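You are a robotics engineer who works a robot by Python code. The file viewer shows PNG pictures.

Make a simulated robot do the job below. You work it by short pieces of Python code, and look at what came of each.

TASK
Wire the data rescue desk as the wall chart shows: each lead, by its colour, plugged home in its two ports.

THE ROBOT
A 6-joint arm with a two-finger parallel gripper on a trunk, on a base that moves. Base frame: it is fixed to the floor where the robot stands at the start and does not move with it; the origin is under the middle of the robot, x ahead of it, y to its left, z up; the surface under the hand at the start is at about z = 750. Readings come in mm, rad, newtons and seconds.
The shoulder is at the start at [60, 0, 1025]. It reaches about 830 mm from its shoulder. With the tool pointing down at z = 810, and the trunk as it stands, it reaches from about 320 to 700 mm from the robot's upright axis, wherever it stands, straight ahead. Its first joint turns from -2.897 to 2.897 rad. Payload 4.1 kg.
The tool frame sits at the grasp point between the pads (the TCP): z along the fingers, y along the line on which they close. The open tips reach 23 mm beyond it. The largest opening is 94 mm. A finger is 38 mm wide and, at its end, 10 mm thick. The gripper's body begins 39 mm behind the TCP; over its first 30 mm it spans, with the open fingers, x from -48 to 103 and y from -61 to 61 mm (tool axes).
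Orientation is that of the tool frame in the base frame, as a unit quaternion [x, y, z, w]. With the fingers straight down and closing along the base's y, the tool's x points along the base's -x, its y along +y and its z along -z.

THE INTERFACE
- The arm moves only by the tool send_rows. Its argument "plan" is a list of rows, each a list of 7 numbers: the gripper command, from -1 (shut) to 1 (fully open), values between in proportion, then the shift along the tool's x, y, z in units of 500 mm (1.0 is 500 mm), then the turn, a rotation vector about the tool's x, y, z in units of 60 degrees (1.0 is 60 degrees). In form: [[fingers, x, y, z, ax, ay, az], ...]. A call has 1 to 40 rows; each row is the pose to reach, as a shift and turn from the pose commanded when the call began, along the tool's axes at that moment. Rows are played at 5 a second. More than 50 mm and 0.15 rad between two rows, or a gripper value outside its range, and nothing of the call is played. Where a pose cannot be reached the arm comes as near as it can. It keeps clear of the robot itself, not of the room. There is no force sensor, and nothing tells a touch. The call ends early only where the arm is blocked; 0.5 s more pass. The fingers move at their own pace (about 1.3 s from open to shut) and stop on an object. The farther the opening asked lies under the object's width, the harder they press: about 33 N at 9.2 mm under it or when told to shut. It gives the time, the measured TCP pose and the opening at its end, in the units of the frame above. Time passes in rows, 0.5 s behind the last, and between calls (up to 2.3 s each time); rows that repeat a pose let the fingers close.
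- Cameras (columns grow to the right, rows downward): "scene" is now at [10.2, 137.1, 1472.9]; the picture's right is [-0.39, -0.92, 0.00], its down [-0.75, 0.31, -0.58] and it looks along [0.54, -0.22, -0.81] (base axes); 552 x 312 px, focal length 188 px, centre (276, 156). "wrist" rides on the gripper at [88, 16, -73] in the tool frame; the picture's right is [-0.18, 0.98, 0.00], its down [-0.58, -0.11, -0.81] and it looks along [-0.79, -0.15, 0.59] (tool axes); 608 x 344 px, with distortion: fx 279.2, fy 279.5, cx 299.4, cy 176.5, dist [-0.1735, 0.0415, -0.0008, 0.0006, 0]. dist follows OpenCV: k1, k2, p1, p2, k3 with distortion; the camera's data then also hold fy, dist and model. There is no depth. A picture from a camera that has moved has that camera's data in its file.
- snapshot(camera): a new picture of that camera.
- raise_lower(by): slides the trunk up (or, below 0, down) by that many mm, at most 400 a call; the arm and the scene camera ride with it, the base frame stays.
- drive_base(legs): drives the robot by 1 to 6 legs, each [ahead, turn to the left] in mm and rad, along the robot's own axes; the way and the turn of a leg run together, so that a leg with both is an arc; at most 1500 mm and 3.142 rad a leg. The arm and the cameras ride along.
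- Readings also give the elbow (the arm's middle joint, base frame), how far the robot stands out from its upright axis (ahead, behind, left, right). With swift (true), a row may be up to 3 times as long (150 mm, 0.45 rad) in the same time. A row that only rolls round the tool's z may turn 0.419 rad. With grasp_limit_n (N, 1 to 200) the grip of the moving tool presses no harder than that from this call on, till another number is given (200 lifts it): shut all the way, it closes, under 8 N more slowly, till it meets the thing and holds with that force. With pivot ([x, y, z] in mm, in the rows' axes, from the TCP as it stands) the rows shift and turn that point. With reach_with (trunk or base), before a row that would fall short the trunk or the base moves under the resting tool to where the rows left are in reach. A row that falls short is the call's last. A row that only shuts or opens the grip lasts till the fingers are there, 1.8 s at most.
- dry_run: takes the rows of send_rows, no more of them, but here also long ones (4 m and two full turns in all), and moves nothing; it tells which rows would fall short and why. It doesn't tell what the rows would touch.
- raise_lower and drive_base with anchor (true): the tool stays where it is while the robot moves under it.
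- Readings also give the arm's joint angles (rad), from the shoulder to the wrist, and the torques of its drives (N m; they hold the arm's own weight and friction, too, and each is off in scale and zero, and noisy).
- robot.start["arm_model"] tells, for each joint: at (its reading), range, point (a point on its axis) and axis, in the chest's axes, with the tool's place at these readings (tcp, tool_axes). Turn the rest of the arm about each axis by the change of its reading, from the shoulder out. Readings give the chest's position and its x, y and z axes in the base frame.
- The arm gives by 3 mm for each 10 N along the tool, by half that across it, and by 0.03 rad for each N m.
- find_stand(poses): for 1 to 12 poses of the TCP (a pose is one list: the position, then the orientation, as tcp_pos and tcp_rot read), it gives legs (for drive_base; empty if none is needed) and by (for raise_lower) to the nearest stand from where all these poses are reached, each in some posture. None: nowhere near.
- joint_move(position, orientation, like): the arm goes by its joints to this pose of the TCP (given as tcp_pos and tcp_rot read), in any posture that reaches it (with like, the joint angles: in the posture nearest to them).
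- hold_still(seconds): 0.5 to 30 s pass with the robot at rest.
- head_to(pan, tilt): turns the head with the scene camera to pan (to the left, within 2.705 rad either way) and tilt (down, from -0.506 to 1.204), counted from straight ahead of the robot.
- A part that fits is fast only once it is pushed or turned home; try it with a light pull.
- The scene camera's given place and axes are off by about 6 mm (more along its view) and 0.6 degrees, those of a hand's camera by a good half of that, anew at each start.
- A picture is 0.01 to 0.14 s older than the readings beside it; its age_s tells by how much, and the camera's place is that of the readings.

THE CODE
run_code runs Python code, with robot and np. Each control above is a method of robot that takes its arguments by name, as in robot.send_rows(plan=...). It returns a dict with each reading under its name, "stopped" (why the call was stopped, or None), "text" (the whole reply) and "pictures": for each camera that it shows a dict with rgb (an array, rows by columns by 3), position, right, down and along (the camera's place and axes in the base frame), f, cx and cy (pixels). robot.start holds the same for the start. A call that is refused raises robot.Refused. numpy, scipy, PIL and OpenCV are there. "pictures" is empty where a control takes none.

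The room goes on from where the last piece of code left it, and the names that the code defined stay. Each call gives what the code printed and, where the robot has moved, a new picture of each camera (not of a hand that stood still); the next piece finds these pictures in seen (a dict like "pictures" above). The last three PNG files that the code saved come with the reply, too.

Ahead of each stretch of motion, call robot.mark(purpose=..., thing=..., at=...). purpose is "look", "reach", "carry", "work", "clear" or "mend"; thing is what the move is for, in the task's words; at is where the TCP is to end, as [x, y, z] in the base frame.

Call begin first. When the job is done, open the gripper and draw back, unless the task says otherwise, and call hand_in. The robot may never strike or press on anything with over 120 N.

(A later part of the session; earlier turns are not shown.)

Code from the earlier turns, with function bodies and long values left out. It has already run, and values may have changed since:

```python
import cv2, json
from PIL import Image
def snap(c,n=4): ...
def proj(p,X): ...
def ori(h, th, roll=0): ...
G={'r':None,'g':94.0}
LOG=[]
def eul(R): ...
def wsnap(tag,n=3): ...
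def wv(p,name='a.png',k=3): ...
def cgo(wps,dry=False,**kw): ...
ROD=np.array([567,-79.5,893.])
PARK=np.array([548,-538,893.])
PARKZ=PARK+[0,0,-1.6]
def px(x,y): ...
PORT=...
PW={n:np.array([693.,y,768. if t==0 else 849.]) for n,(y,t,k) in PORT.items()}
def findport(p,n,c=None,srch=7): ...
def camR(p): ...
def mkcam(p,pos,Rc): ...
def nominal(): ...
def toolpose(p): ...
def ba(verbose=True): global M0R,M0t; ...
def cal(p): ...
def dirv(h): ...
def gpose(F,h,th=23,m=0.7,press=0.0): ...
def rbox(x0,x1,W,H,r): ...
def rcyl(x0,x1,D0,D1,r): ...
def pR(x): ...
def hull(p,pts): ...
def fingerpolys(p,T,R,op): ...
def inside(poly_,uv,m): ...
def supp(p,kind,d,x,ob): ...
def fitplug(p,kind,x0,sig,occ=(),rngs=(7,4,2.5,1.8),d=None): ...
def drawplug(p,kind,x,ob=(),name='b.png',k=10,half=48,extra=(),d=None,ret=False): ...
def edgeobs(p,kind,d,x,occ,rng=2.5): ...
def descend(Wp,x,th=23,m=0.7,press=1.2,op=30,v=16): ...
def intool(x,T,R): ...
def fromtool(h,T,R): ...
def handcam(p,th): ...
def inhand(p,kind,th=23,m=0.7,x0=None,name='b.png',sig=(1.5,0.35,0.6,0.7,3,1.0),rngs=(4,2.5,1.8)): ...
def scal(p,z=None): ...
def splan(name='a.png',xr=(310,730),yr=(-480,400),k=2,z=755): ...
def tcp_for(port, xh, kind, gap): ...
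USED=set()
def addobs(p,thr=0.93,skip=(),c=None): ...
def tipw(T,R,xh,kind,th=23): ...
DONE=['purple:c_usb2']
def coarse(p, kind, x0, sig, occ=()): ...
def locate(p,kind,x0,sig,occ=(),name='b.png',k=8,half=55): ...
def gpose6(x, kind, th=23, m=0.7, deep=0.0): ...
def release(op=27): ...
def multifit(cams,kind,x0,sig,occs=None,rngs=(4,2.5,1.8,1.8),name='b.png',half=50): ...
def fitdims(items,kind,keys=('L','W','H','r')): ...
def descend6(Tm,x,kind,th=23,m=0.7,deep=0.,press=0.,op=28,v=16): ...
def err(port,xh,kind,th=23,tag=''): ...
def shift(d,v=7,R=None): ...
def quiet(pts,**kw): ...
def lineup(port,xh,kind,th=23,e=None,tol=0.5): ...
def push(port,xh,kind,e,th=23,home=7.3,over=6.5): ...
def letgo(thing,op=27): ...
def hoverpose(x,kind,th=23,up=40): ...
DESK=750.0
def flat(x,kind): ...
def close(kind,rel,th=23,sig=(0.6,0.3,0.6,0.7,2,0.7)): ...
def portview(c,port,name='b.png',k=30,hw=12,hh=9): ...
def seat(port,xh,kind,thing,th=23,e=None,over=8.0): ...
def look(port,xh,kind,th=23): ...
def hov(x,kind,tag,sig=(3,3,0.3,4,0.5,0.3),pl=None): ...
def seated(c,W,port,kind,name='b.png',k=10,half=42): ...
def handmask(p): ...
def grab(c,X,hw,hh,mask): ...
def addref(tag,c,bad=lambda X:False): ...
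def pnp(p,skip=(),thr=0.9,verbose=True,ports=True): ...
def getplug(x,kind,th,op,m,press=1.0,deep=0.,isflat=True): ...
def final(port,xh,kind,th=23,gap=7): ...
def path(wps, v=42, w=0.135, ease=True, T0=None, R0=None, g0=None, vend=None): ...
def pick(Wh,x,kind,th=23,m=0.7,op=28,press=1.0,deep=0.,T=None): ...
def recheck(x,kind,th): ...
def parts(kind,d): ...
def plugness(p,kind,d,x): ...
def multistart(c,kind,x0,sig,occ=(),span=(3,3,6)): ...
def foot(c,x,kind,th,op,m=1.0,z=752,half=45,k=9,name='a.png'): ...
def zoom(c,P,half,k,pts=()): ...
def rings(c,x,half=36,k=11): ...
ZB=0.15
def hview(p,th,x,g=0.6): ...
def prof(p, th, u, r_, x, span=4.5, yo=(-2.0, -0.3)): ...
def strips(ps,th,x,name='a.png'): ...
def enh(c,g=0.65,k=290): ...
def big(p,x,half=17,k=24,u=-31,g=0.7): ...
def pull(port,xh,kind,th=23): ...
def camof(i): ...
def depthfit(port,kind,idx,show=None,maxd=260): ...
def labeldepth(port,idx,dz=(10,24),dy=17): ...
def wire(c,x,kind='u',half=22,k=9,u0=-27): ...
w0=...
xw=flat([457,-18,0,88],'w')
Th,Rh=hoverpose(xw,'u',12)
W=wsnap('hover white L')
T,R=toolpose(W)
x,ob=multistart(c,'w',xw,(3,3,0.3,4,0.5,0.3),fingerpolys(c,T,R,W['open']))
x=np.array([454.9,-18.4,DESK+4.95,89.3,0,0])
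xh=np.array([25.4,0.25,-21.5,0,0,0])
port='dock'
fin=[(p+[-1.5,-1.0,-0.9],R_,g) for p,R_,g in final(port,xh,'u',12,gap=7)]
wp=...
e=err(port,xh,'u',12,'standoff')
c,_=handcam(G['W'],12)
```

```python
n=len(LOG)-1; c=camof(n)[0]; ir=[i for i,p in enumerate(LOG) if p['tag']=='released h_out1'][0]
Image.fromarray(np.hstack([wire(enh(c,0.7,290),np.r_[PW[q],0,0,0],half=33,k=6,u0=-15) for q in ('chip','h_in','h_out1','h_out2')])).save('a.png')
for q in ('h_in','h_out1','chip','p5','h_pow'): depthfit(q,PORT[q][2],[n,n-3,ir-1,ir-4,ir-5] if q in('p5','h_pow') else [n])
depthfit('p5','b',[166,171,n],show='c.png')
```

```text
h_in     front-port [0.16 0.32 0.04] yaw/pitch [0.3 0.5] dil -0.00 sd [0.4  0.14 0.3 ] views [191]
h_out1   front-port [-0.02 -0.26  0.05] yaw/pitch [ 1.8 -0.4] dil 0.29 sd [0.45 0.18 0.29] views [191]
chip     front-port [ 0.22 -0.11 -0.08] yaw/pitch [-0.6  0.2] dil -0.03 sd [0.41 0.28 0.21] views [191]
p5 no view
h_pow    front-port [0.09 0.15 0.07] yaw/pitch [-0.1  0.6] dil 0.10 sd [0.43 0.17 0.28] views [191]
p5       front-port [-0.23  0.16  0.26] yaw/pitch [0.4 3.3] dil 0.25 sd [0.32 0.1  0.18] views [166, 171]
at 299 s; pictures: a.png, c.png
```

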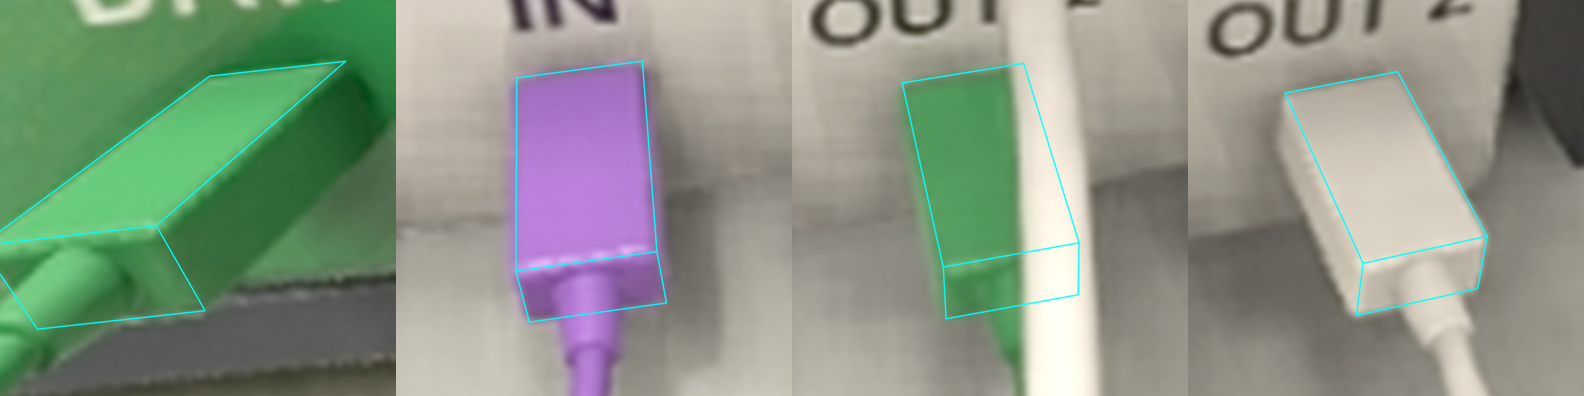

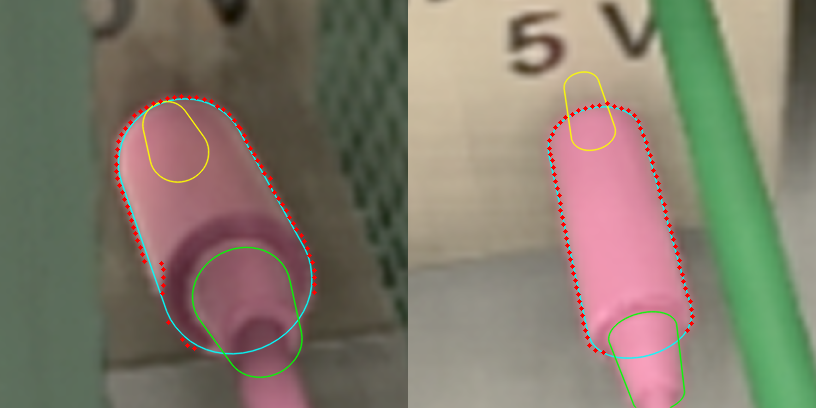

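```python
robot.mark(purpose="work",thing="white plug in PHONE DOCK: DATA",at=list(tcp_for(port,xh,'u',-8.3)))
shift([-e[0]-2.3,-e[1],ZB-e[2]]); e=err(port,xh,'u',12,'lined')
if abs(e[1])<1.0 and abs(e[2]-ZB)<1.0:
    c0=G['cT'].copy(); lat=np.array([0,-e[1],ZB-e[2]])*0.75
    quiet(path([(c0+lat+[max(-e[0]-0.5,0.5),0,0],G['cR'],0),(c0+lat+[-e[0]+5.5,0,0],G['cR'],0)],T0=c0,R0=G['cR'],v=3,ease=False))
    e=err(port,xh,'u',12,'entered')
    if e[0]>1.3 and G['r']['joint torques'][5]>-2.6:
        shift([8.3-e[0]+6.0,0,0],v=3); e=err(port,xh,'u',12,'pushed'); print(G['Tp'],eul(G['Rp']))
        if e[0]>7.2:
            shift([-(G['cT'][0]-G['T'][0])-4.5,0,0.1],v=5); e2=err(port,xh,'u',12,'pulled')
Image.fromarray(wire(enh(G['c']),np.r_[PW[port],0,0,0],half=36,k=9,u0=-16)).save('b.png')
```

```text
lined tip-port [-1.88 -0.17  0.15] ang [0.09 0.24 0.15] T-cmd [1.97 2.5  2.03] tau [0.01, -29.93, -0.32, -4.7, 0.07, -0.41, -0.01]
entered tip-port [2.81 0.28 0.27] ang [ 0.21 -0.1   0.27] T-cmd [-0.59  2.71  2.35] tau [-0.79, -29.56, -0.24, -6.01, 0.49, -2.03, 0.02]
pushed tip-port [8.18 0.28 0.28] ang [ 0.19 -0.98  0.43] T-cmd [-6.37  2.65  2.87] tau [-5.59, -30.15, -0.35, -8.23, 1.57, -5.38, 0.08]
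[ 663.26 -271.71  876.08] [ 0.19 11.02  0.43]
pulled tip-port [8.09 0.31 0.3 ] ang [0.1  0.52 0.07] T-cmd [3.99 2.88 1.91] tau [2.04, -28.34, -0.15, -4.01, -0.24, 0.77, -0.07]
at 303 s; pictures: scene, wrist, b.png
```

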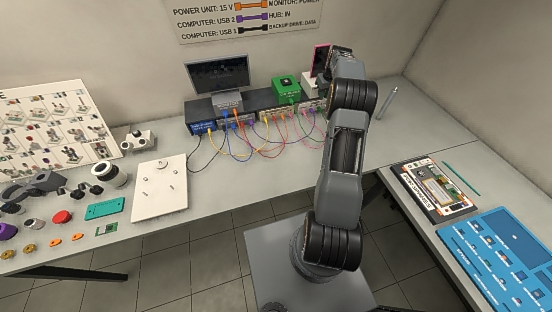

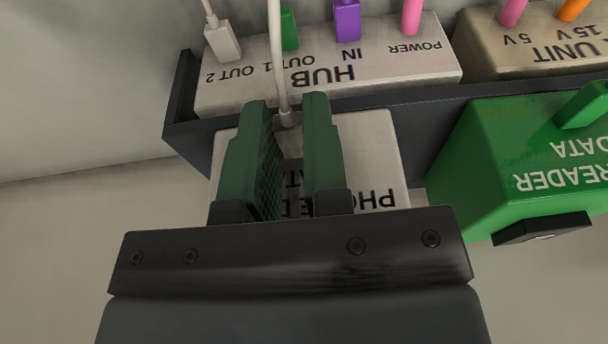

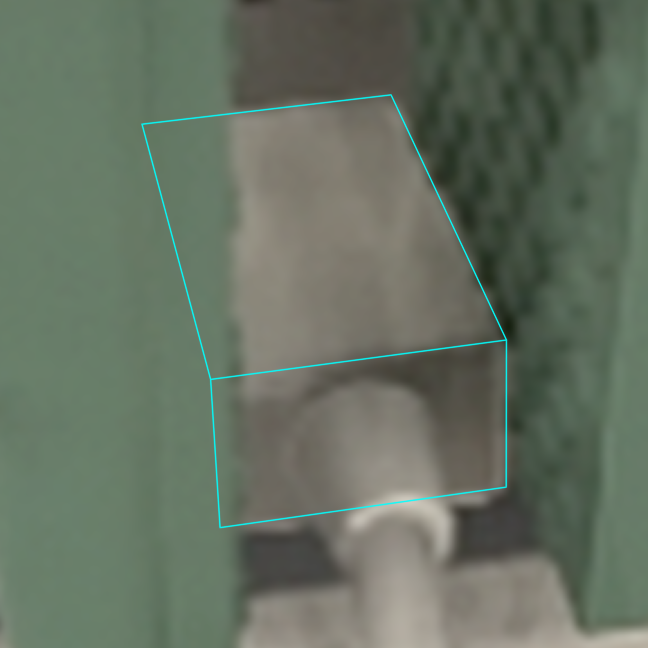

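```python
USED.add(port); DONE.append("white plug in PHONE DOCK: DATA"); w0=letgo("white plug in PHONE DOCK: DATA",op=50)
W=wsnap('released dock',4); T,R,c=pnp(W,skip=(port,)); Image.fromarray(wire(enh(c),np.r_[PW[port],0,0,0],half=36,k=9,u0=-16)).save('b.png')
print(ROD,PARK,PARKZ)
for i in (1,2,3,4): print(LOG[i]['tag'],LOG[i]['T'],eul(LOG[i]['R']),LOG[i].get('open'))
def cyl(p,r=12.5,z0=750,z1=926): 
    a=np.linspace(0,2*np.pi,33); return [np.stack([p[0]+r*np.cos(a),p[1]+r*np.sin(a),a*0+z],1) for z in(z0,z1)]
ig=[i for i,p in enumerate(LOG) if p['tag']=='hover green R'][0]; ip=[i for i,p in enumerate(LOG) if p['tag']=='hover pink R'][0]
a=zoom(cal(LOG[ig]),(549,-537,765),30,9,cyl((549,-537)))[::-1,::-1]; b=zoom(cal(LOG[ip]),(549,-537,765),45,6,cyl((549,-537)))[::-1,::-1]
S=scal(snap('scene',4)); d=zoom(S,(549,-537,838),30,9,cyl((549,-537)))
Image.fromarray(np.hstack([a,b,d])).save('a.png')
```

```text
pnp [] +16 labels corr [ 0.39 -0.02  0.24 -1.99 -0.13 -0.67] rms 0.18 T [ 660.04 -272.22  874.32] eul [ 0.01 11.92 -0.28]
[567.  -79.5 893. ] [ 548. -538.  893.] [ 548.  -538.   891.4]
prerod [484.8 -66.1 931.3] [-7.82 19.97 -0.14] 94.2
rod [566.3 -76.8 893.9] [-7.71 19.97 -0.16] 50.1
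park [ 549.1 -535.7  899.9] [-49.76  20.1   -0.08] 24.5
parked [ 548.8 -536.7  892.1] [-49.68  19.99   0.12] 54.4
346 129 9
532 61 6
356 73 9
at 304 s; pictures: scene, wrist, b.png, a.png
```

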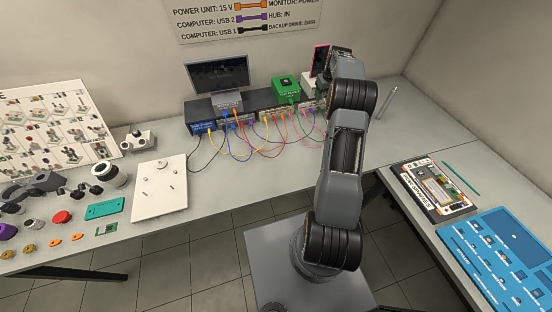

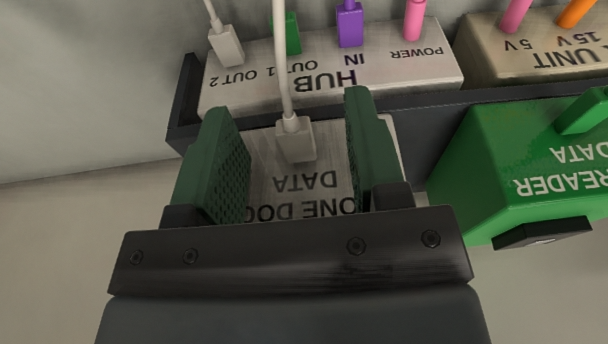

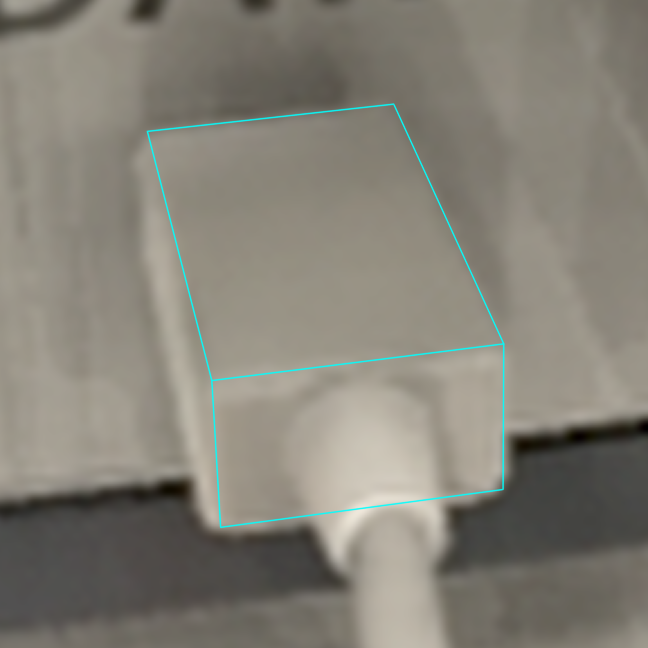

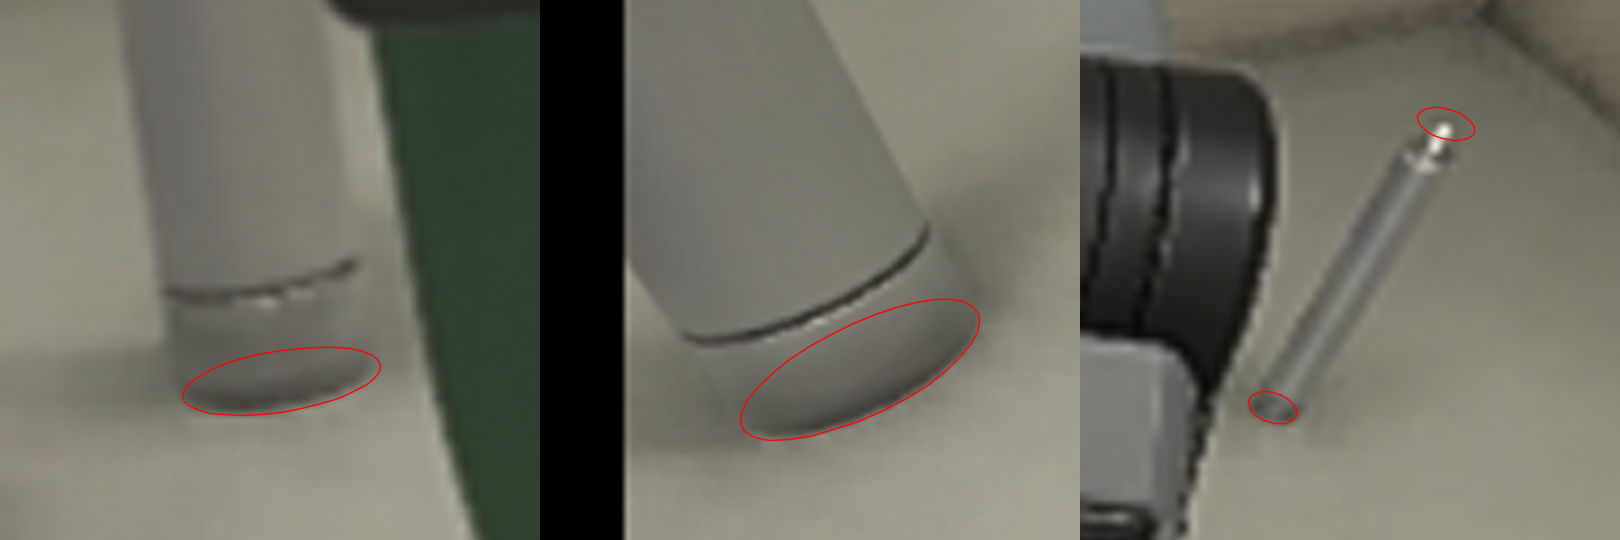

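```python
RP=np.array([549.3,-536.6,893.]); off=np.array([1.5,2.3,1.2]); Rr=ori(-48,30); fw=dirv(-48)
pre=RP-62*fw+[0,0,26]
wp=[w0,(np.array([585,-292,925.]),ori(-8,16),50),(np.array([512,-400,945.]),ori(-38,27),50),(pre-off,Rr,50)]
DST=np.array([552,-93,893.]); Rd=ori(-6,30)
full=wp+[(RP-off,Rr,50),(RP-off+[0,0,30],Rr,0),(RP+[-22,25,110],Rr,0),(np.array([510,-400,1015.]),ori(-38,30),0),(np.array([525,-220,1015.]),ori(-18,30),0),(DST+[-2,-6,95],Rd,0),(DST,Rd,0)]
cgo(full,dry=True)
```

```text
every row is in reach
at 304 s; pictures: scene, wrist
```

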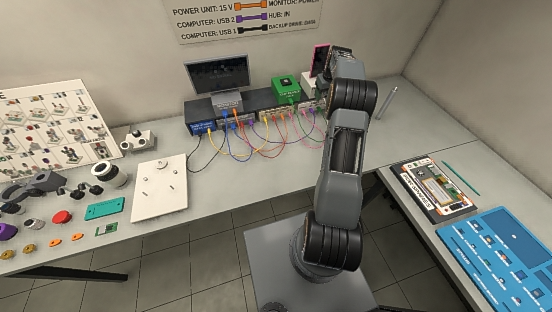

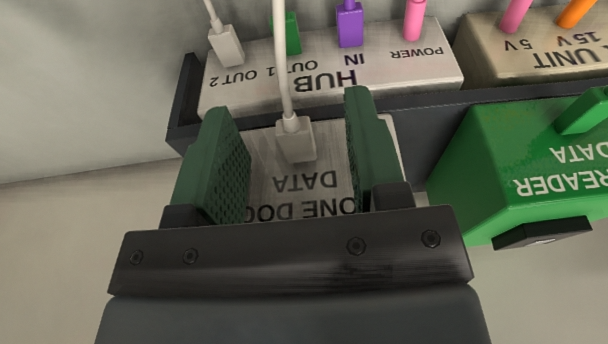

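```python
robot.mark(purpose="reach",thing="grey rod",at=list(RP))
cgo(wp)
W=wsnap('pre rod'); c=cal(W); T,R=toolpose(W); print(T,G['T']-G['cT'])
im=cv2.resize(c['rgb'],None,fx=2,fy=2,interpolation=cv2.INTER_CUBIC)
for q in cyl(RP,12.5,750,910)+cyl(RP,12.5,830,870)+cyl(RP,5,926,926): cv2.polylines(im,[(proj(c,q)*2).astype(np.int32)],False,(255,0,0),1,cv2.LINE_AA)
Image.fromarray(im[::-1,::-1]).save('a.png')
S=splan('c.png',xr=(400,730),yr=(-330,100),k=3.4)
```

```text
t 306.3 tcp [506.0, -490.6, 917.8] h/tilt/roll [-47.69  30.16   0.29] open 49.8 q [0.88, 0.684, 0.0, 1.255, 0.044, 0.677, -0.07] chest [35.1, 0.5, 940.9] stopped None
[ 506.68 -491.49  918.62] [-0.31  2.23  0.  ]
at 306 s; pictures: scene, wrist, a.png, c.png
```

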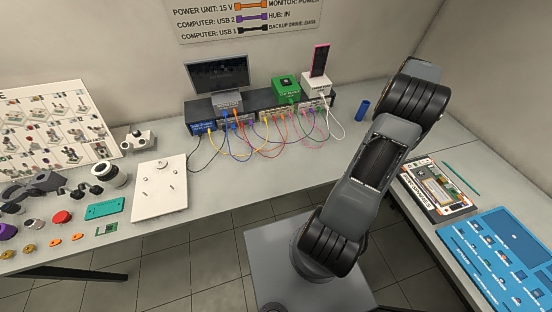

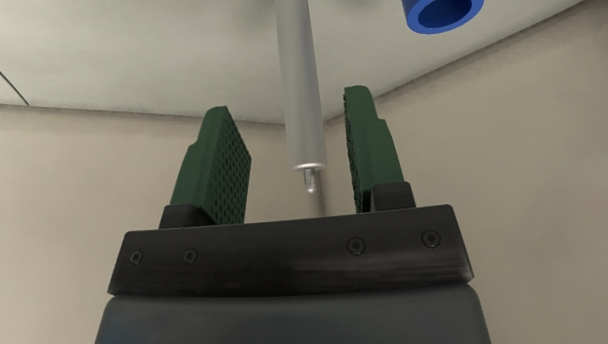

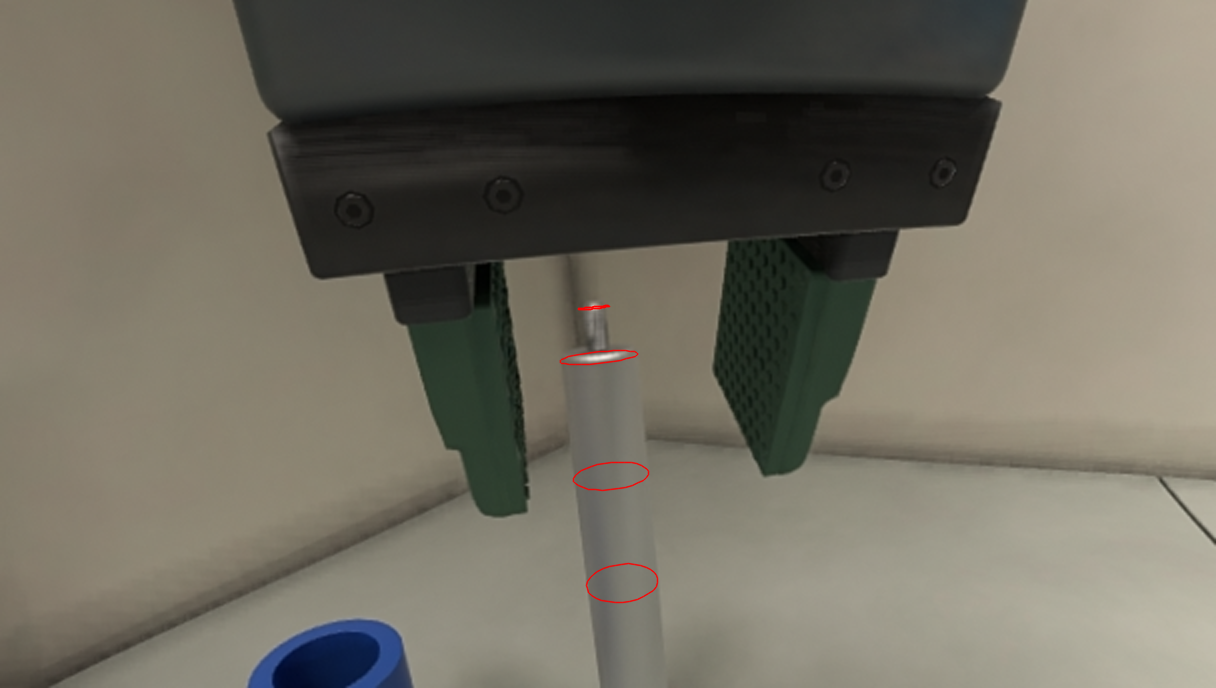

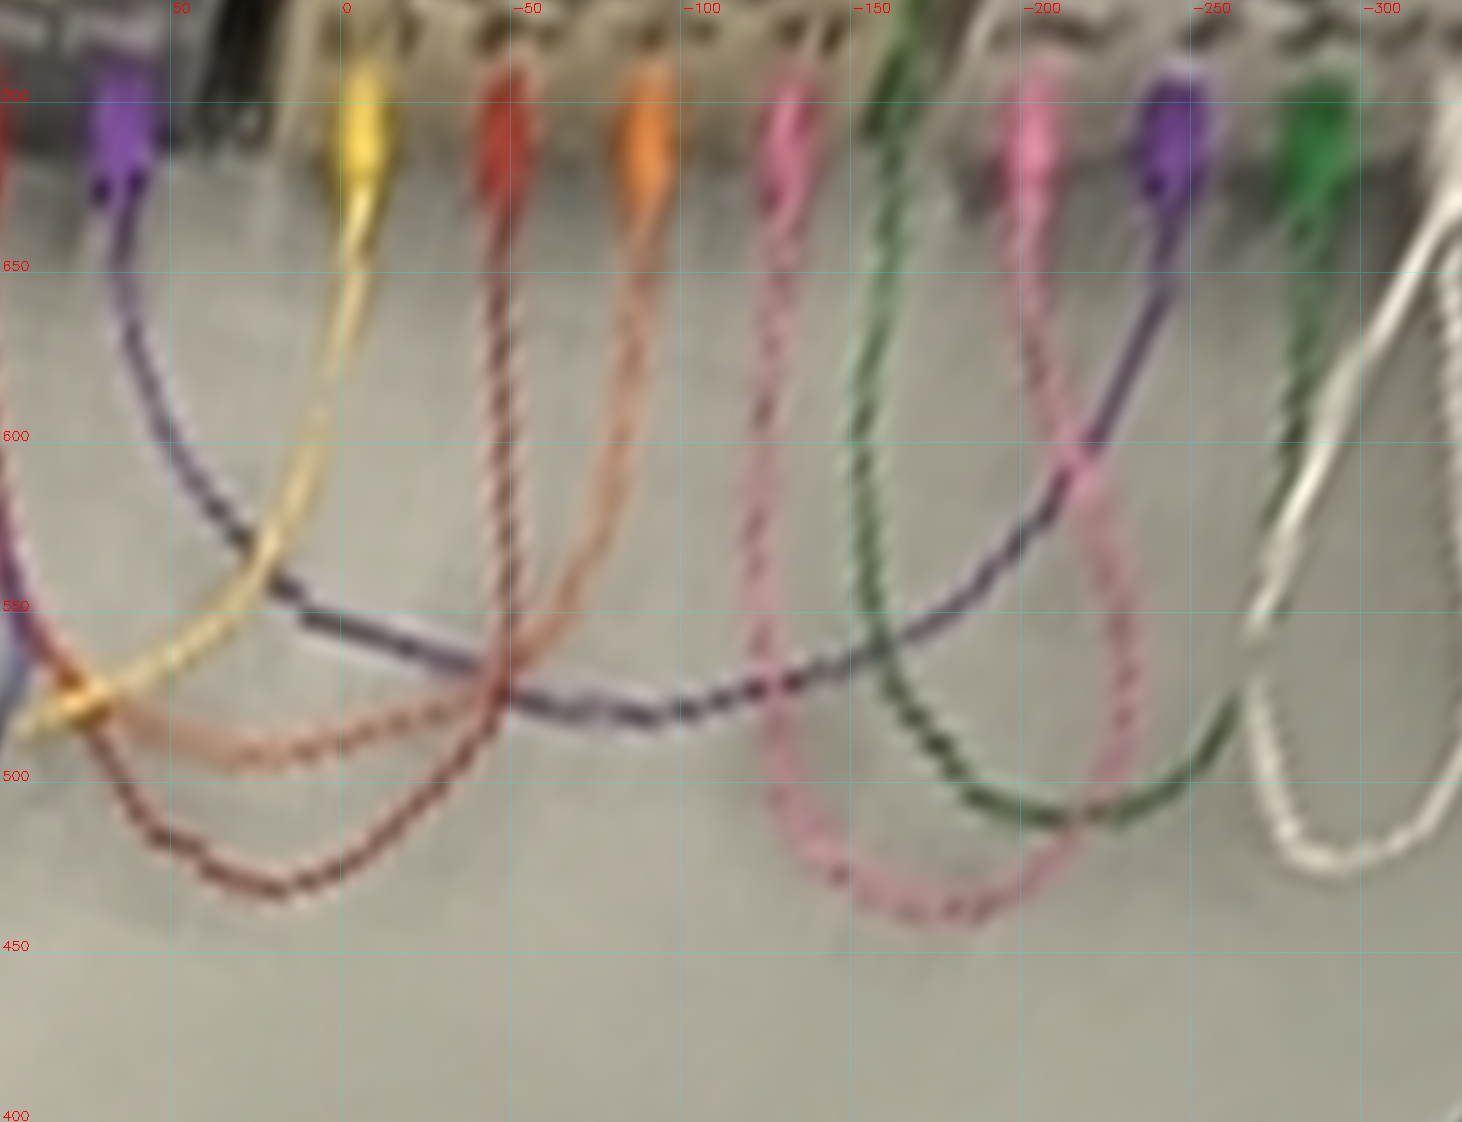

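```python
ec=G['cT']-T; cgo([(RP+ec,Rr,50)],v=18)
W=wsnap('at rod'); T,R=toolpose(W); c=cal(W); print(T, Rr.T@(RP-T))
im=cv2.resize(c['rgb'],None,fx=2,fy=2,interpolation=cv2.INTER_CUBIC)
for q in cyl(RP,12.5,750,910)+cyl(RP,12.5,830,870): cv2.polylines(im,[(proj(c,q)*2).astype(np.int32)],False,(255,0,0),1,cv2.LINE_AA)
Image.fromarray(im[::-1,::-1]).save('a.png')
if np.abs(Rr.T@(RP-T)).max()<2.5:
    quiet([(G['cT'],G['cR'],0)]); W=wsnap('rod gripped'); G['Wrod']=W; print(W['open'],toolpose(W)[0],G['T']-G['cT']); wv(W,'c.png',2)
```

```text
t 307.7 tcp [549.2, -536.4, 893.2] h/tilt/roll [-47.8   30.05   0.27] open 49.8 q [0.873, 0.974, 0.0, 0.824, 0.031, 0.82, -0.052] chest [35.2, 0.3, 940.9] stopped None
[ 549.14 -537.14  892.34] [-0.07  0.48 -0.72]
24.5 [ 548.73 -537.39  892.5 ] [-0.13  1.33  1.22]
at 309 s; pictures: scene, wrist, a.png, c.png
```

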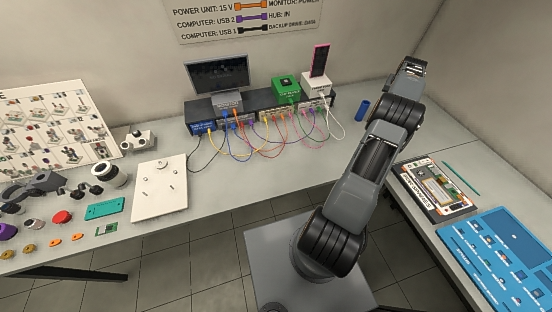

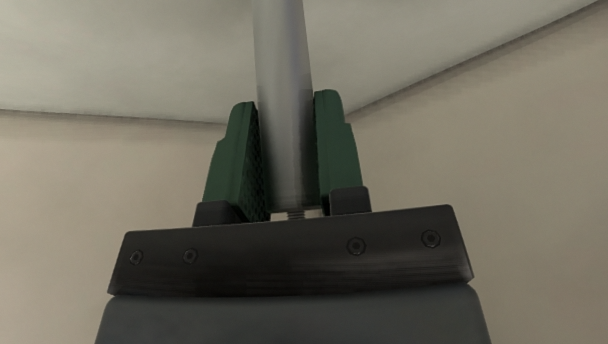

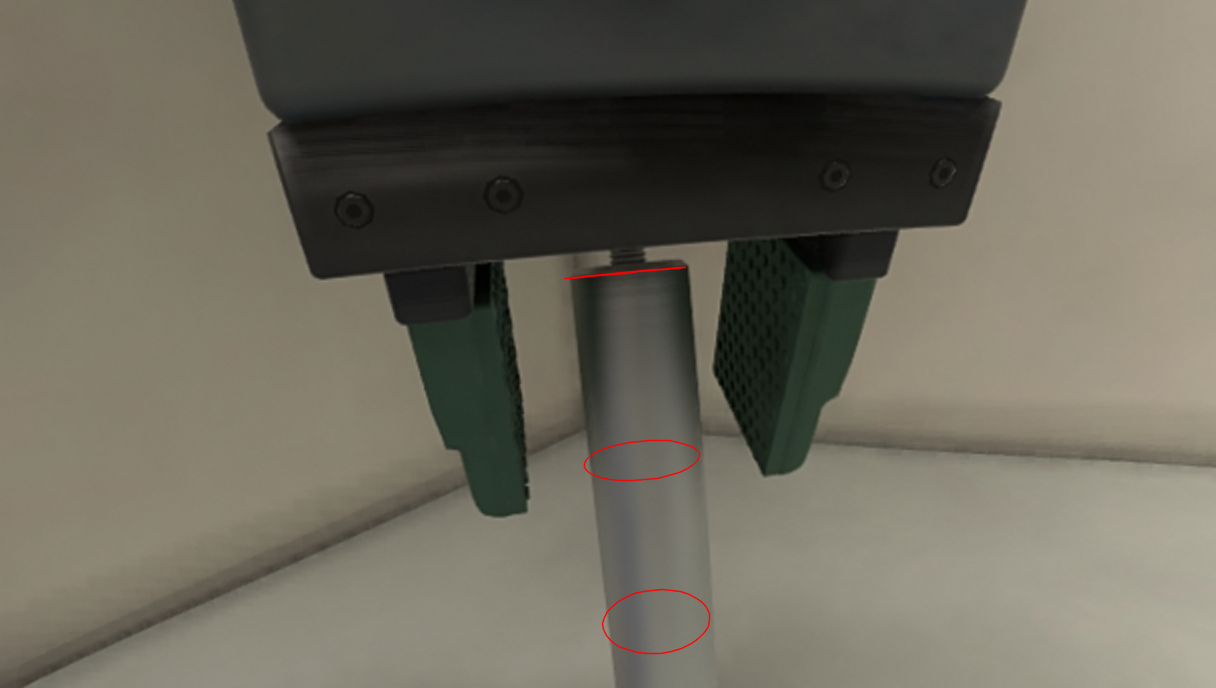

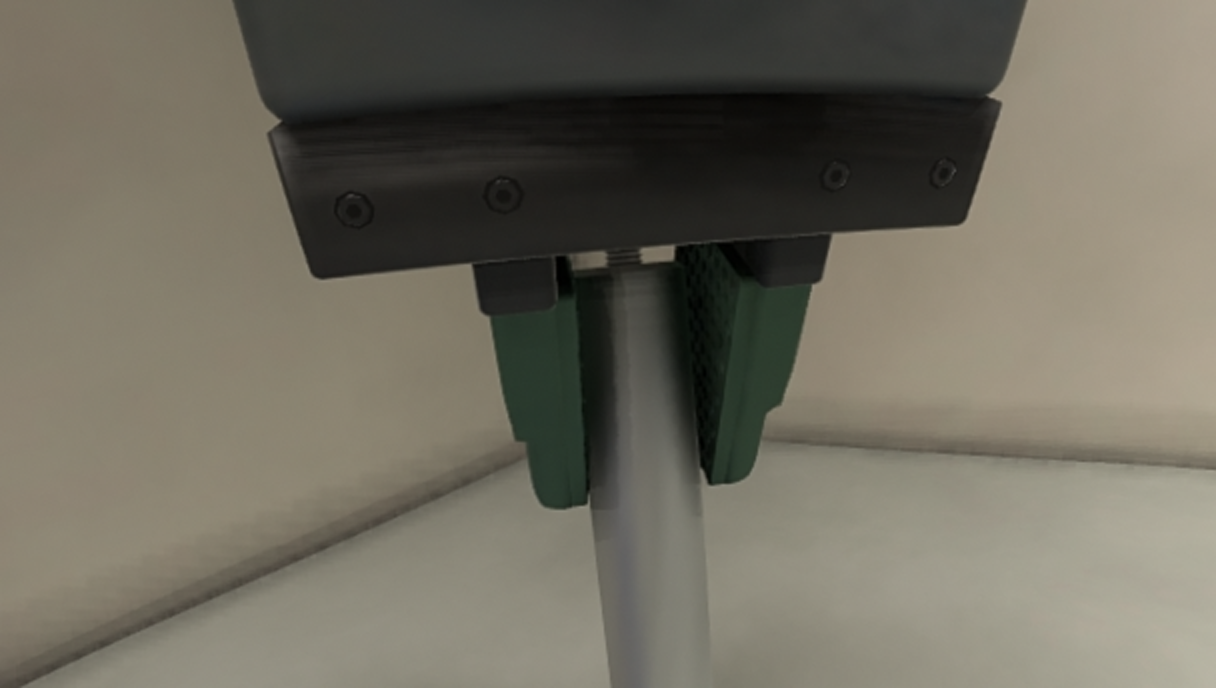

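```python
DST=np.array([551,-94,892.4]); Rd=ori(-6,30); off=np.array([0.8,1.6,0.8])
robot.mark(purpose="carry",thing="grey rod back to its place",at=list(DST))
c0=G['cT'].copy()
wp=[(c0+[0,0,30],Rr,0),(c0+[-26,16,100],Rr,0),(np.array([502,-420,1012.]),ori(-39,30),0),(np.array([518,-220,1012.]),ori(-18,30),0),(DST-off+[-3,-5,92],Rd,0),(DST-off+[0,0,22],Rd,0)]
cgo(wp,dry=True,v=32); cgo(wp,v=32)
W=wsnap('rod above'); T,R=toolpose(W); print(T,eul(R))
a=cv2.resize(G['Wrod']['rgb'][::-1,::-1],None,fx=2,fy=2,interpolation=cv2.INTER_CUBIC)[200:,400:850]; b=cv2.resize(W['rgb'][::-1,::-1],None,fx=2,fy=2,interpolation=cv2.INTER_CUBIC)[200:,400:850]
Image.fromarray(np.hstack([a,b])).save('b.png')
S=scal(snap('scene',4)); Image.fromarray(zoom(S,(T[0],T[1],800),40,11,cyl(T,12.5,750,T[2]-142.4))).save('a.png')
```

```text
every row is in reach
t 313.6 tcp [551.0, -93.7, 914.0] h/tilt/roll [-6.12 30.06 -0.26] open 24.5 q [0.223, 0.164, 0.0, 2.058, 0.141, 0.4, -0.234] chest [35.2, 0.5, 940.9] stopped None
[550.69 -93.59 913.81] [-6.15 30.12 -0.24]
253 90 11
at 314 s; pictures: scene, wrist, b.png, a.png
```

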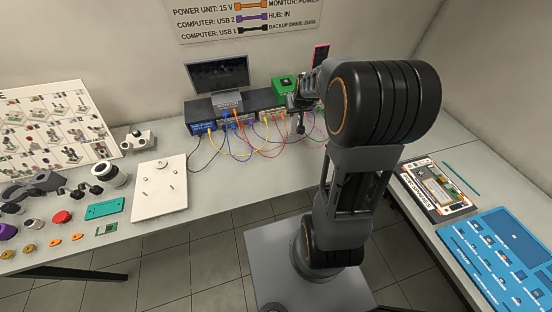

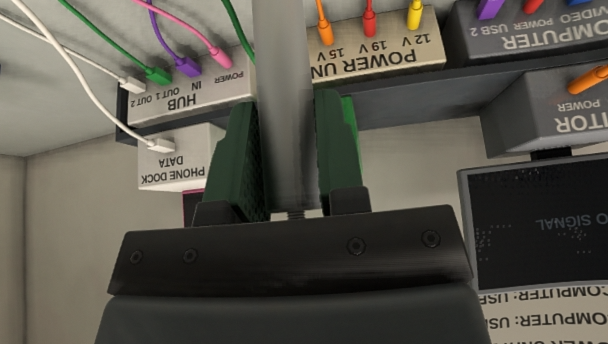

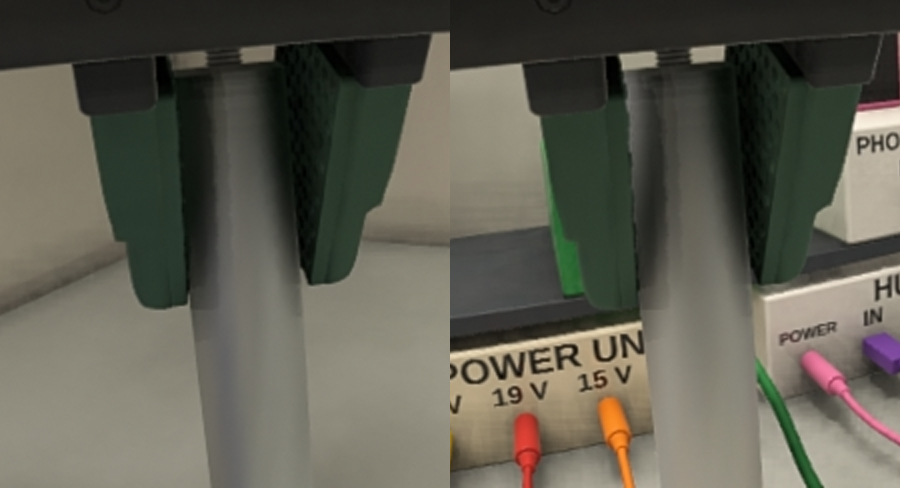

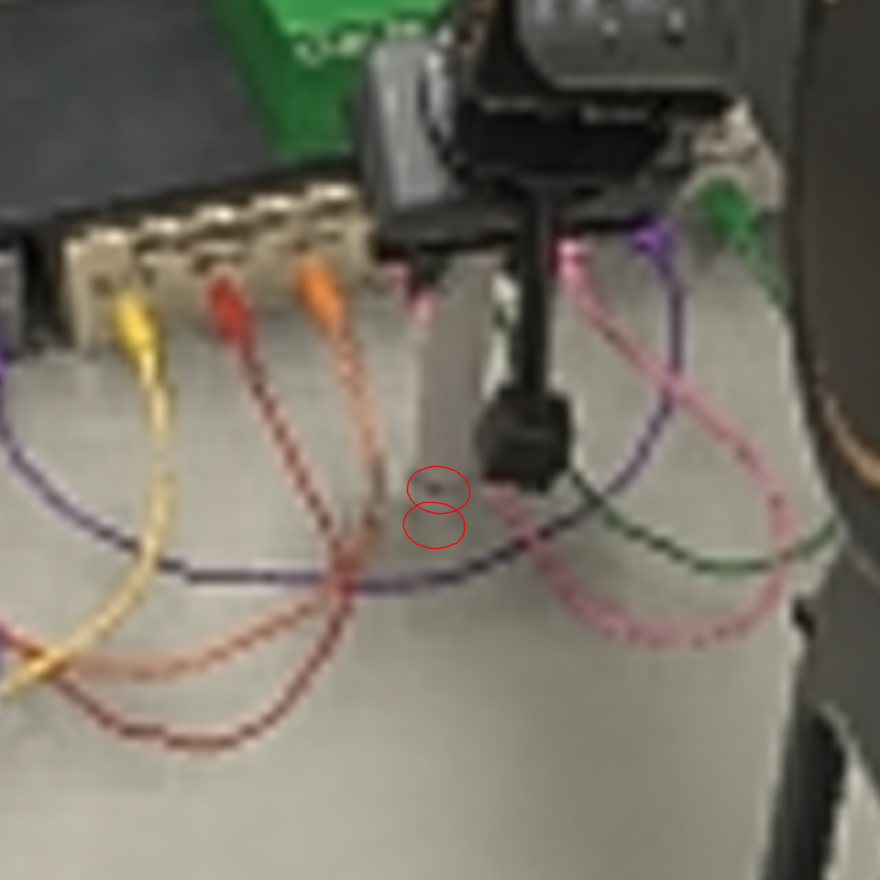

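```python
dz=891.6-T[2]; shift([0,0,dz],v=6)
Wq=wsnap('rod down',1); print(toolpose(Wq)[0],G['T']-G['cT'],G['r']['joint torques'])
if toolpose(Wq)[0][2]<893.2:
    robot.mark(purpose="clear",thing="grey rod",at=[470,-85,930])
    quiet([(G['cT'],G['cR'],54)]); W=wsnap('rod released'); T,R=toolpose(W); c=cal(W); print(T)
    im=cv2.resize(c['rgb'],None,fx=2,fy=2,interpolation=cv2.INTER_CUBIC)
    for q in cyl((551,-94),12.5,830,870)+cyl((551,-94),12.5,911,911): cv2.polylines(im,[(proj(c,q)*2).astype(np.int32)],False,(255,0,0),1,cv2.LINE_AA)
    Image.fromarray(im[::-1,::-1]).save('a.png')
```

```text
[550.77 -94.94 893.26] [0.2  1.3  2.01] [0.17, -18.88, -0.24, -5.04, 0.02, -0.96, -0.02]
at 315 s; pictures: scene, wrist
```

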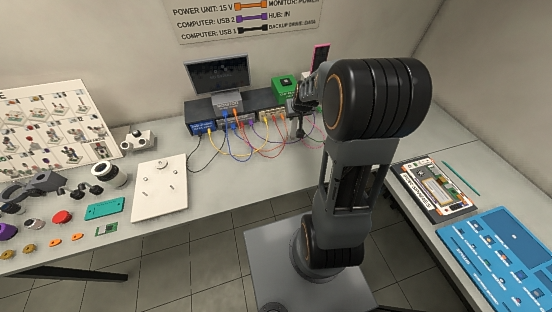

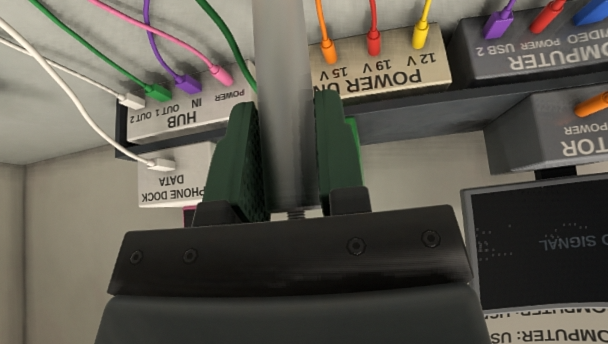

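```python
T1,R1,_=pnp(wsnap('rod down',3)); shift([0,0,-1.6],v=3); T2,R2,_=pnp(wsnap('rod down 2',3)); print(T1,T2,G['T']-G['cT'],G['r']['joint torques'])
if T1[2]-T2[2]<1.0 and T2[2]<893.6:
    robot.mark(purpose="clear",thing="grey rod",at=[470,-85,930])
    quiet([(G['cT'],G['cR'],54)]); W=wsnap('rod released'); T,R=toolpose(W); c=cal(W); print(T)
    im=cv2.resize(c['rgb'],None,fx=2,fy=2,interpolation=cv2.INTER_CUBIC)
    for q in cyl((551,-94.5),12.5,830,870)+cyl((551,-94.5),12.5,911,911): cv2.polylines(im,[(proj(c,q)*2).astype(np.int32)],False,(255,0,0),1,cv2.LINE_AA)
    Image.fromarray(im[::-1,::-1]).save('a.png')
```

```text
pnp [] +32 labels corr [0.5  0.73 0.01 0.4  0.11 0.59] rms 0.14 T [551.27 -94.21 893.26] eul [-6.12 30.   -0.23]
pnp [] +32 labels corr [ 0.18  0.4  -0.02  0.08  0.81  1.12] rms 0.14 T [550.5  -94.   893.11] eul [-6.14 30.34 -0.26]
[551.27 -94.21 893.26] [550.5  -94.   893.11] [0.5  1.5  2.71] [-0.27, -15.25, -0.35, -3.8, 0.17, -0.44, -0.04]
[550.36 -93.42 890.18]
at 316 s; pictures: scene, wrist, a.png
```

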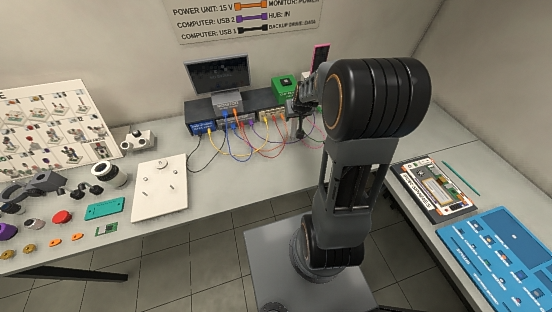

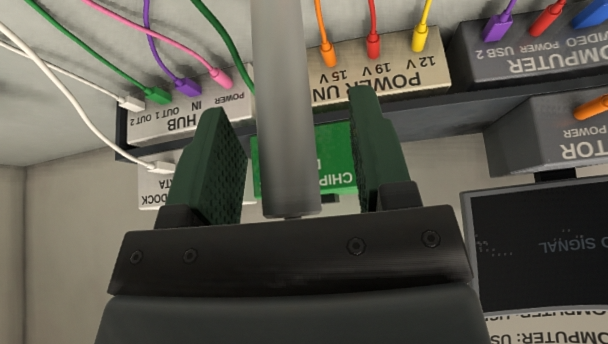

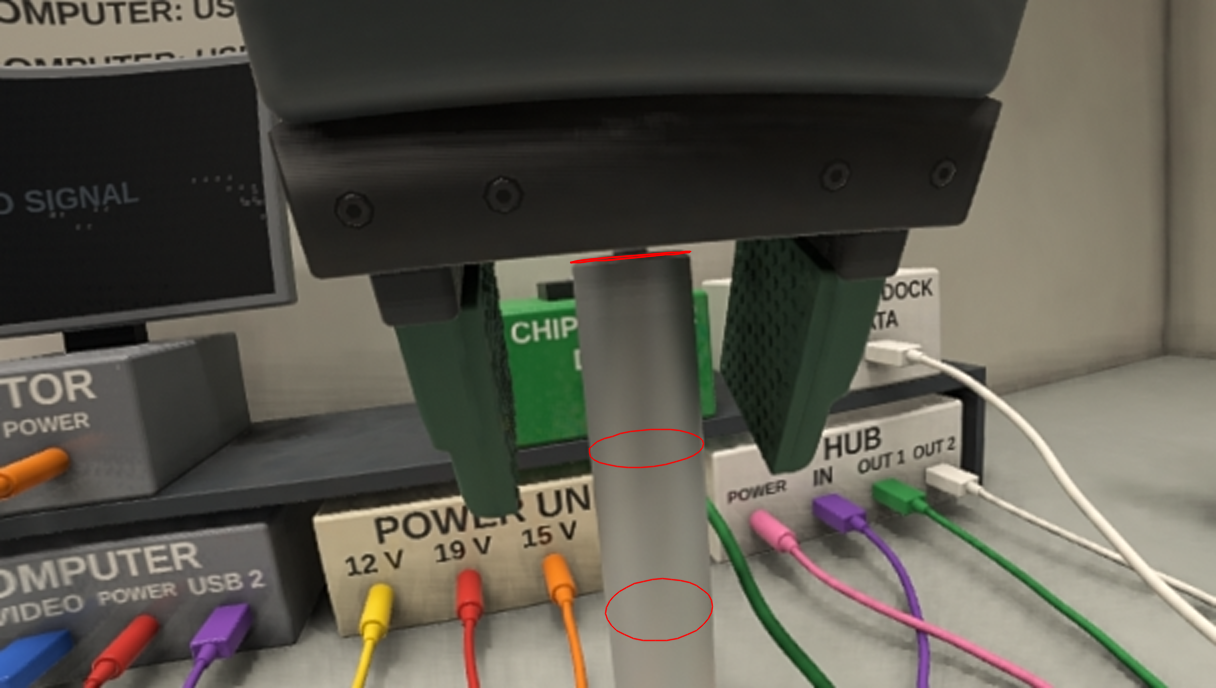

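```python
P=PW['bk_data']; Tb=np.array([662.3,P[1]-0.2,P[2]+21.2]); off=np.array([1.0,1.8,0.6])
c0=G['cT'].copy(); Rd=G['cR']
wp0=[(c0+[-26,2.7,18],Rd,54),(c0+[-68,7,52],Rd,54)]
wp=[(np.array([478,0,962.]),ori(-3,25),26),(np.array([530,200,932.]),ori(0,16),26),(np.array([598,288,862.]),ori(0,12),26),(Tb+[-26,0,30]-off,ori(0,12),26)]
cgo(wp0+wp,dry=True)
cgo(wp0,v=26)
robot.mark(purpose="reach",thing="black plug in BACKUP DRIVE: DATA",at=list(Tb))
cgo(wp)
W=wsnap('pre bk_data',5); n=len(LOG)-1; c,T,R,nob=camof(n); print(T,nob); wv(W,'c.png',2)
Image.fromarray(np.hstack([wire(enh(c,0.55,330),np.r_[PW[q],0,0,0],kind=PORT[q][2],half=33,k=6,u0=-15) for q in ('bk_data','c_usb1','m_vid')]+[rings(enh(c),np.r_[PW['bk_pow'],0,0,0],half=33,k=6)])).save('a.png')
for q in ('bk_data','bk_pow','c_usb1','m_vid','m_pow'): depthfit(q,PORT[q][2],[n])
depthfit('bk_pow','b',[131,n])
```

```text
every row is in reach
t 317.7 tcp [483.0, -84.8, 942.2] h/tilt/roll [-6.09 29.83 -0.16] open 53.9 q [0.246, -0.082, 0.0, 2.246, 0.15, 0.463, -0.257] chest [35.1, 0.6, 940.9] stopped None
t 321.0 tcp [634.6, 297.9, 822.3] h/tilt/roll [-0.11 12.29  0.01] open 25.7 q [-0.536, 0.888, 0.0, 1.131, -0.136, 0.941, 0.607] chest [35.1, 0.6, 940.9] stopped None
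[634.66 298.58 822.72] (0, 18)
bk_data  front-port [ 0.32 -0.12  0.03] yaw/pitch [0.3 2.5] dil -0.33 sd [0.56 0.14 0.29] views [205]
bk_pow no view
c_usb1   front-port [-0.08  0.05 -0.05] yaw/pitch [0. 0.] dil 0.01 sd [0.43 0.26 0.25] views [205]
m_vid no view
m_pow    front-port [-0.24  0.04 -0.04] yaw/pitch [0.4 0.3] dil 0.16 sd [0.41 0.3  0.11] views [205]
bk_pow   front-port [-0.36 -0.09  0.02] yaw/pitch [0.5 3. ] dil 0.34 sd [0.61 0.13 0.28] views [131]
at 321 s; pictures: scene, wrist, c.png, a.png
```

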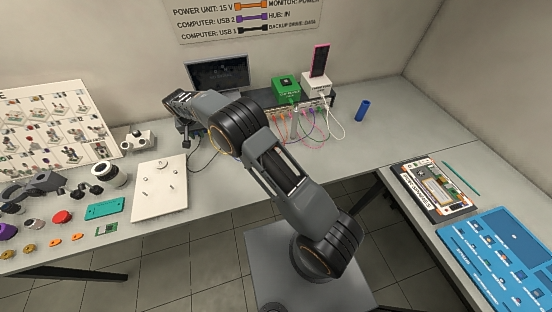

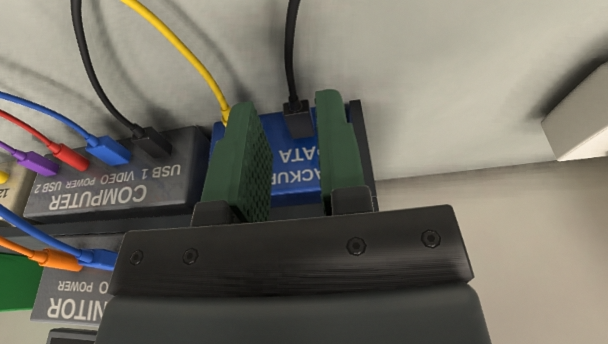

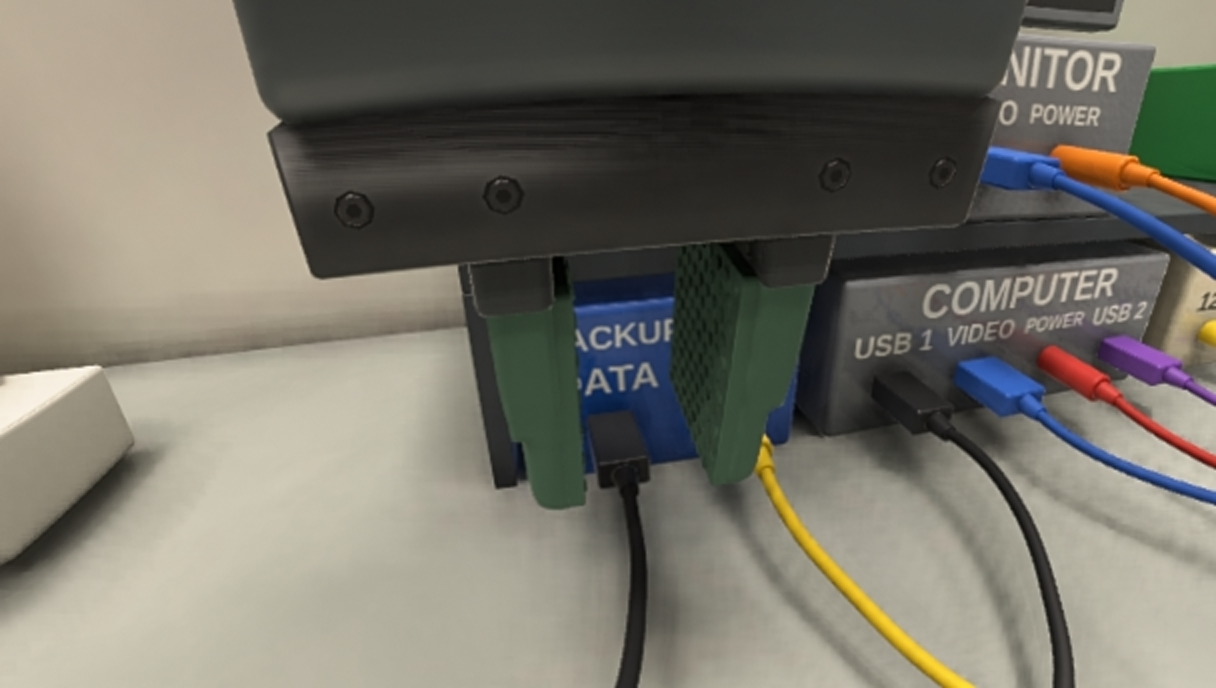

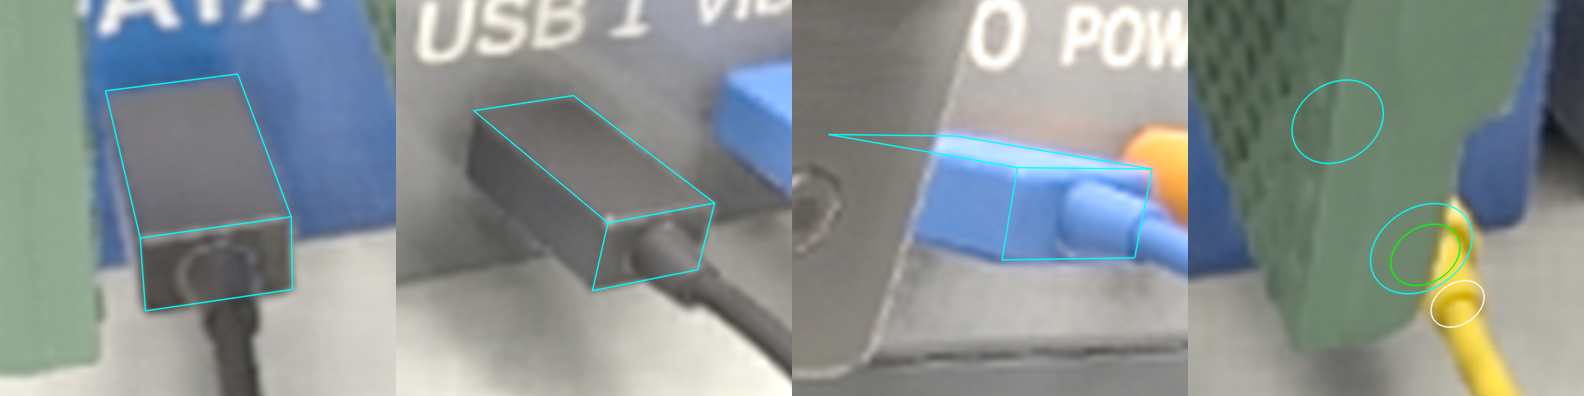

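```python
ec=G['cT']-T; Rg=ori(0,12)
quiet(path([(Tb+ec+[-5,0,8],Rg,26),(Tb+ec,Rg,26)],T0=G['cT'],R0=G['cR'],v=12))
Wa=wsnap('at bk_data'); Ta,Ra,ca=pnp(Wa); print(Ta-Tb)
if abs(Ta[1]-Tb[1])<1.3 and abs(Ta[0]-Tb[0])<1.5:
    robot.mark(purpose="work",thing="black plug in BACKUP DRIVE: DATA",at=list(Tb))
    quiet([(G['cT']+[0,Tb[1]-Ta[1],0],Rg,0)]); Wb=wsnap('grip bk_data'); T1,R1,c1=pnp(Wb); print(Wb['open'],G['T']-G['cT'],G['r']['joint torques'])
    shift([11.5,0,0],v=3); Wc=wsnap('pressed bk_data'); T2,R2,c2=pnp(Wc); print(G['T']-G['cT'],G['r']['joint torques'])
    shift([-(G['cT'][0]-G['T'][0])-4.2,0,0],v=5); Wd=wsnap('pulled bk_data'); T3,R3,c3=pnp(Wd); print(G['T']-G['cT'],G['r']['joint torques'])
    o=np.array([25.5,0,-21.2]); f=lambda T,R:T+R@Rg.T@o
    print('travel pressed',f(T2,R2)-f(T1,R1),'after pull',f(T3,R3)-f(T1,R1))
    Image.fromarray(np.hstack([wire(enh(cc,0.5,380),np.r_[PW['bk_data'],0,0,0],half=36,k=7,u0=-15)[:,100:430] for cc in (ca,c1,c2,c3)])).save('a.png')
```

```text
pnp [] +12 labels corr [-0.08  0.6  -0.9   0.89 -0.11 -0.24] rms 0.10 T [663.09 295.63 792.76] eul [-0.07 12.32  0.04]
[ 0.79 -1.81 -0.04]
at 323 s; pictures: scene, wrist
```

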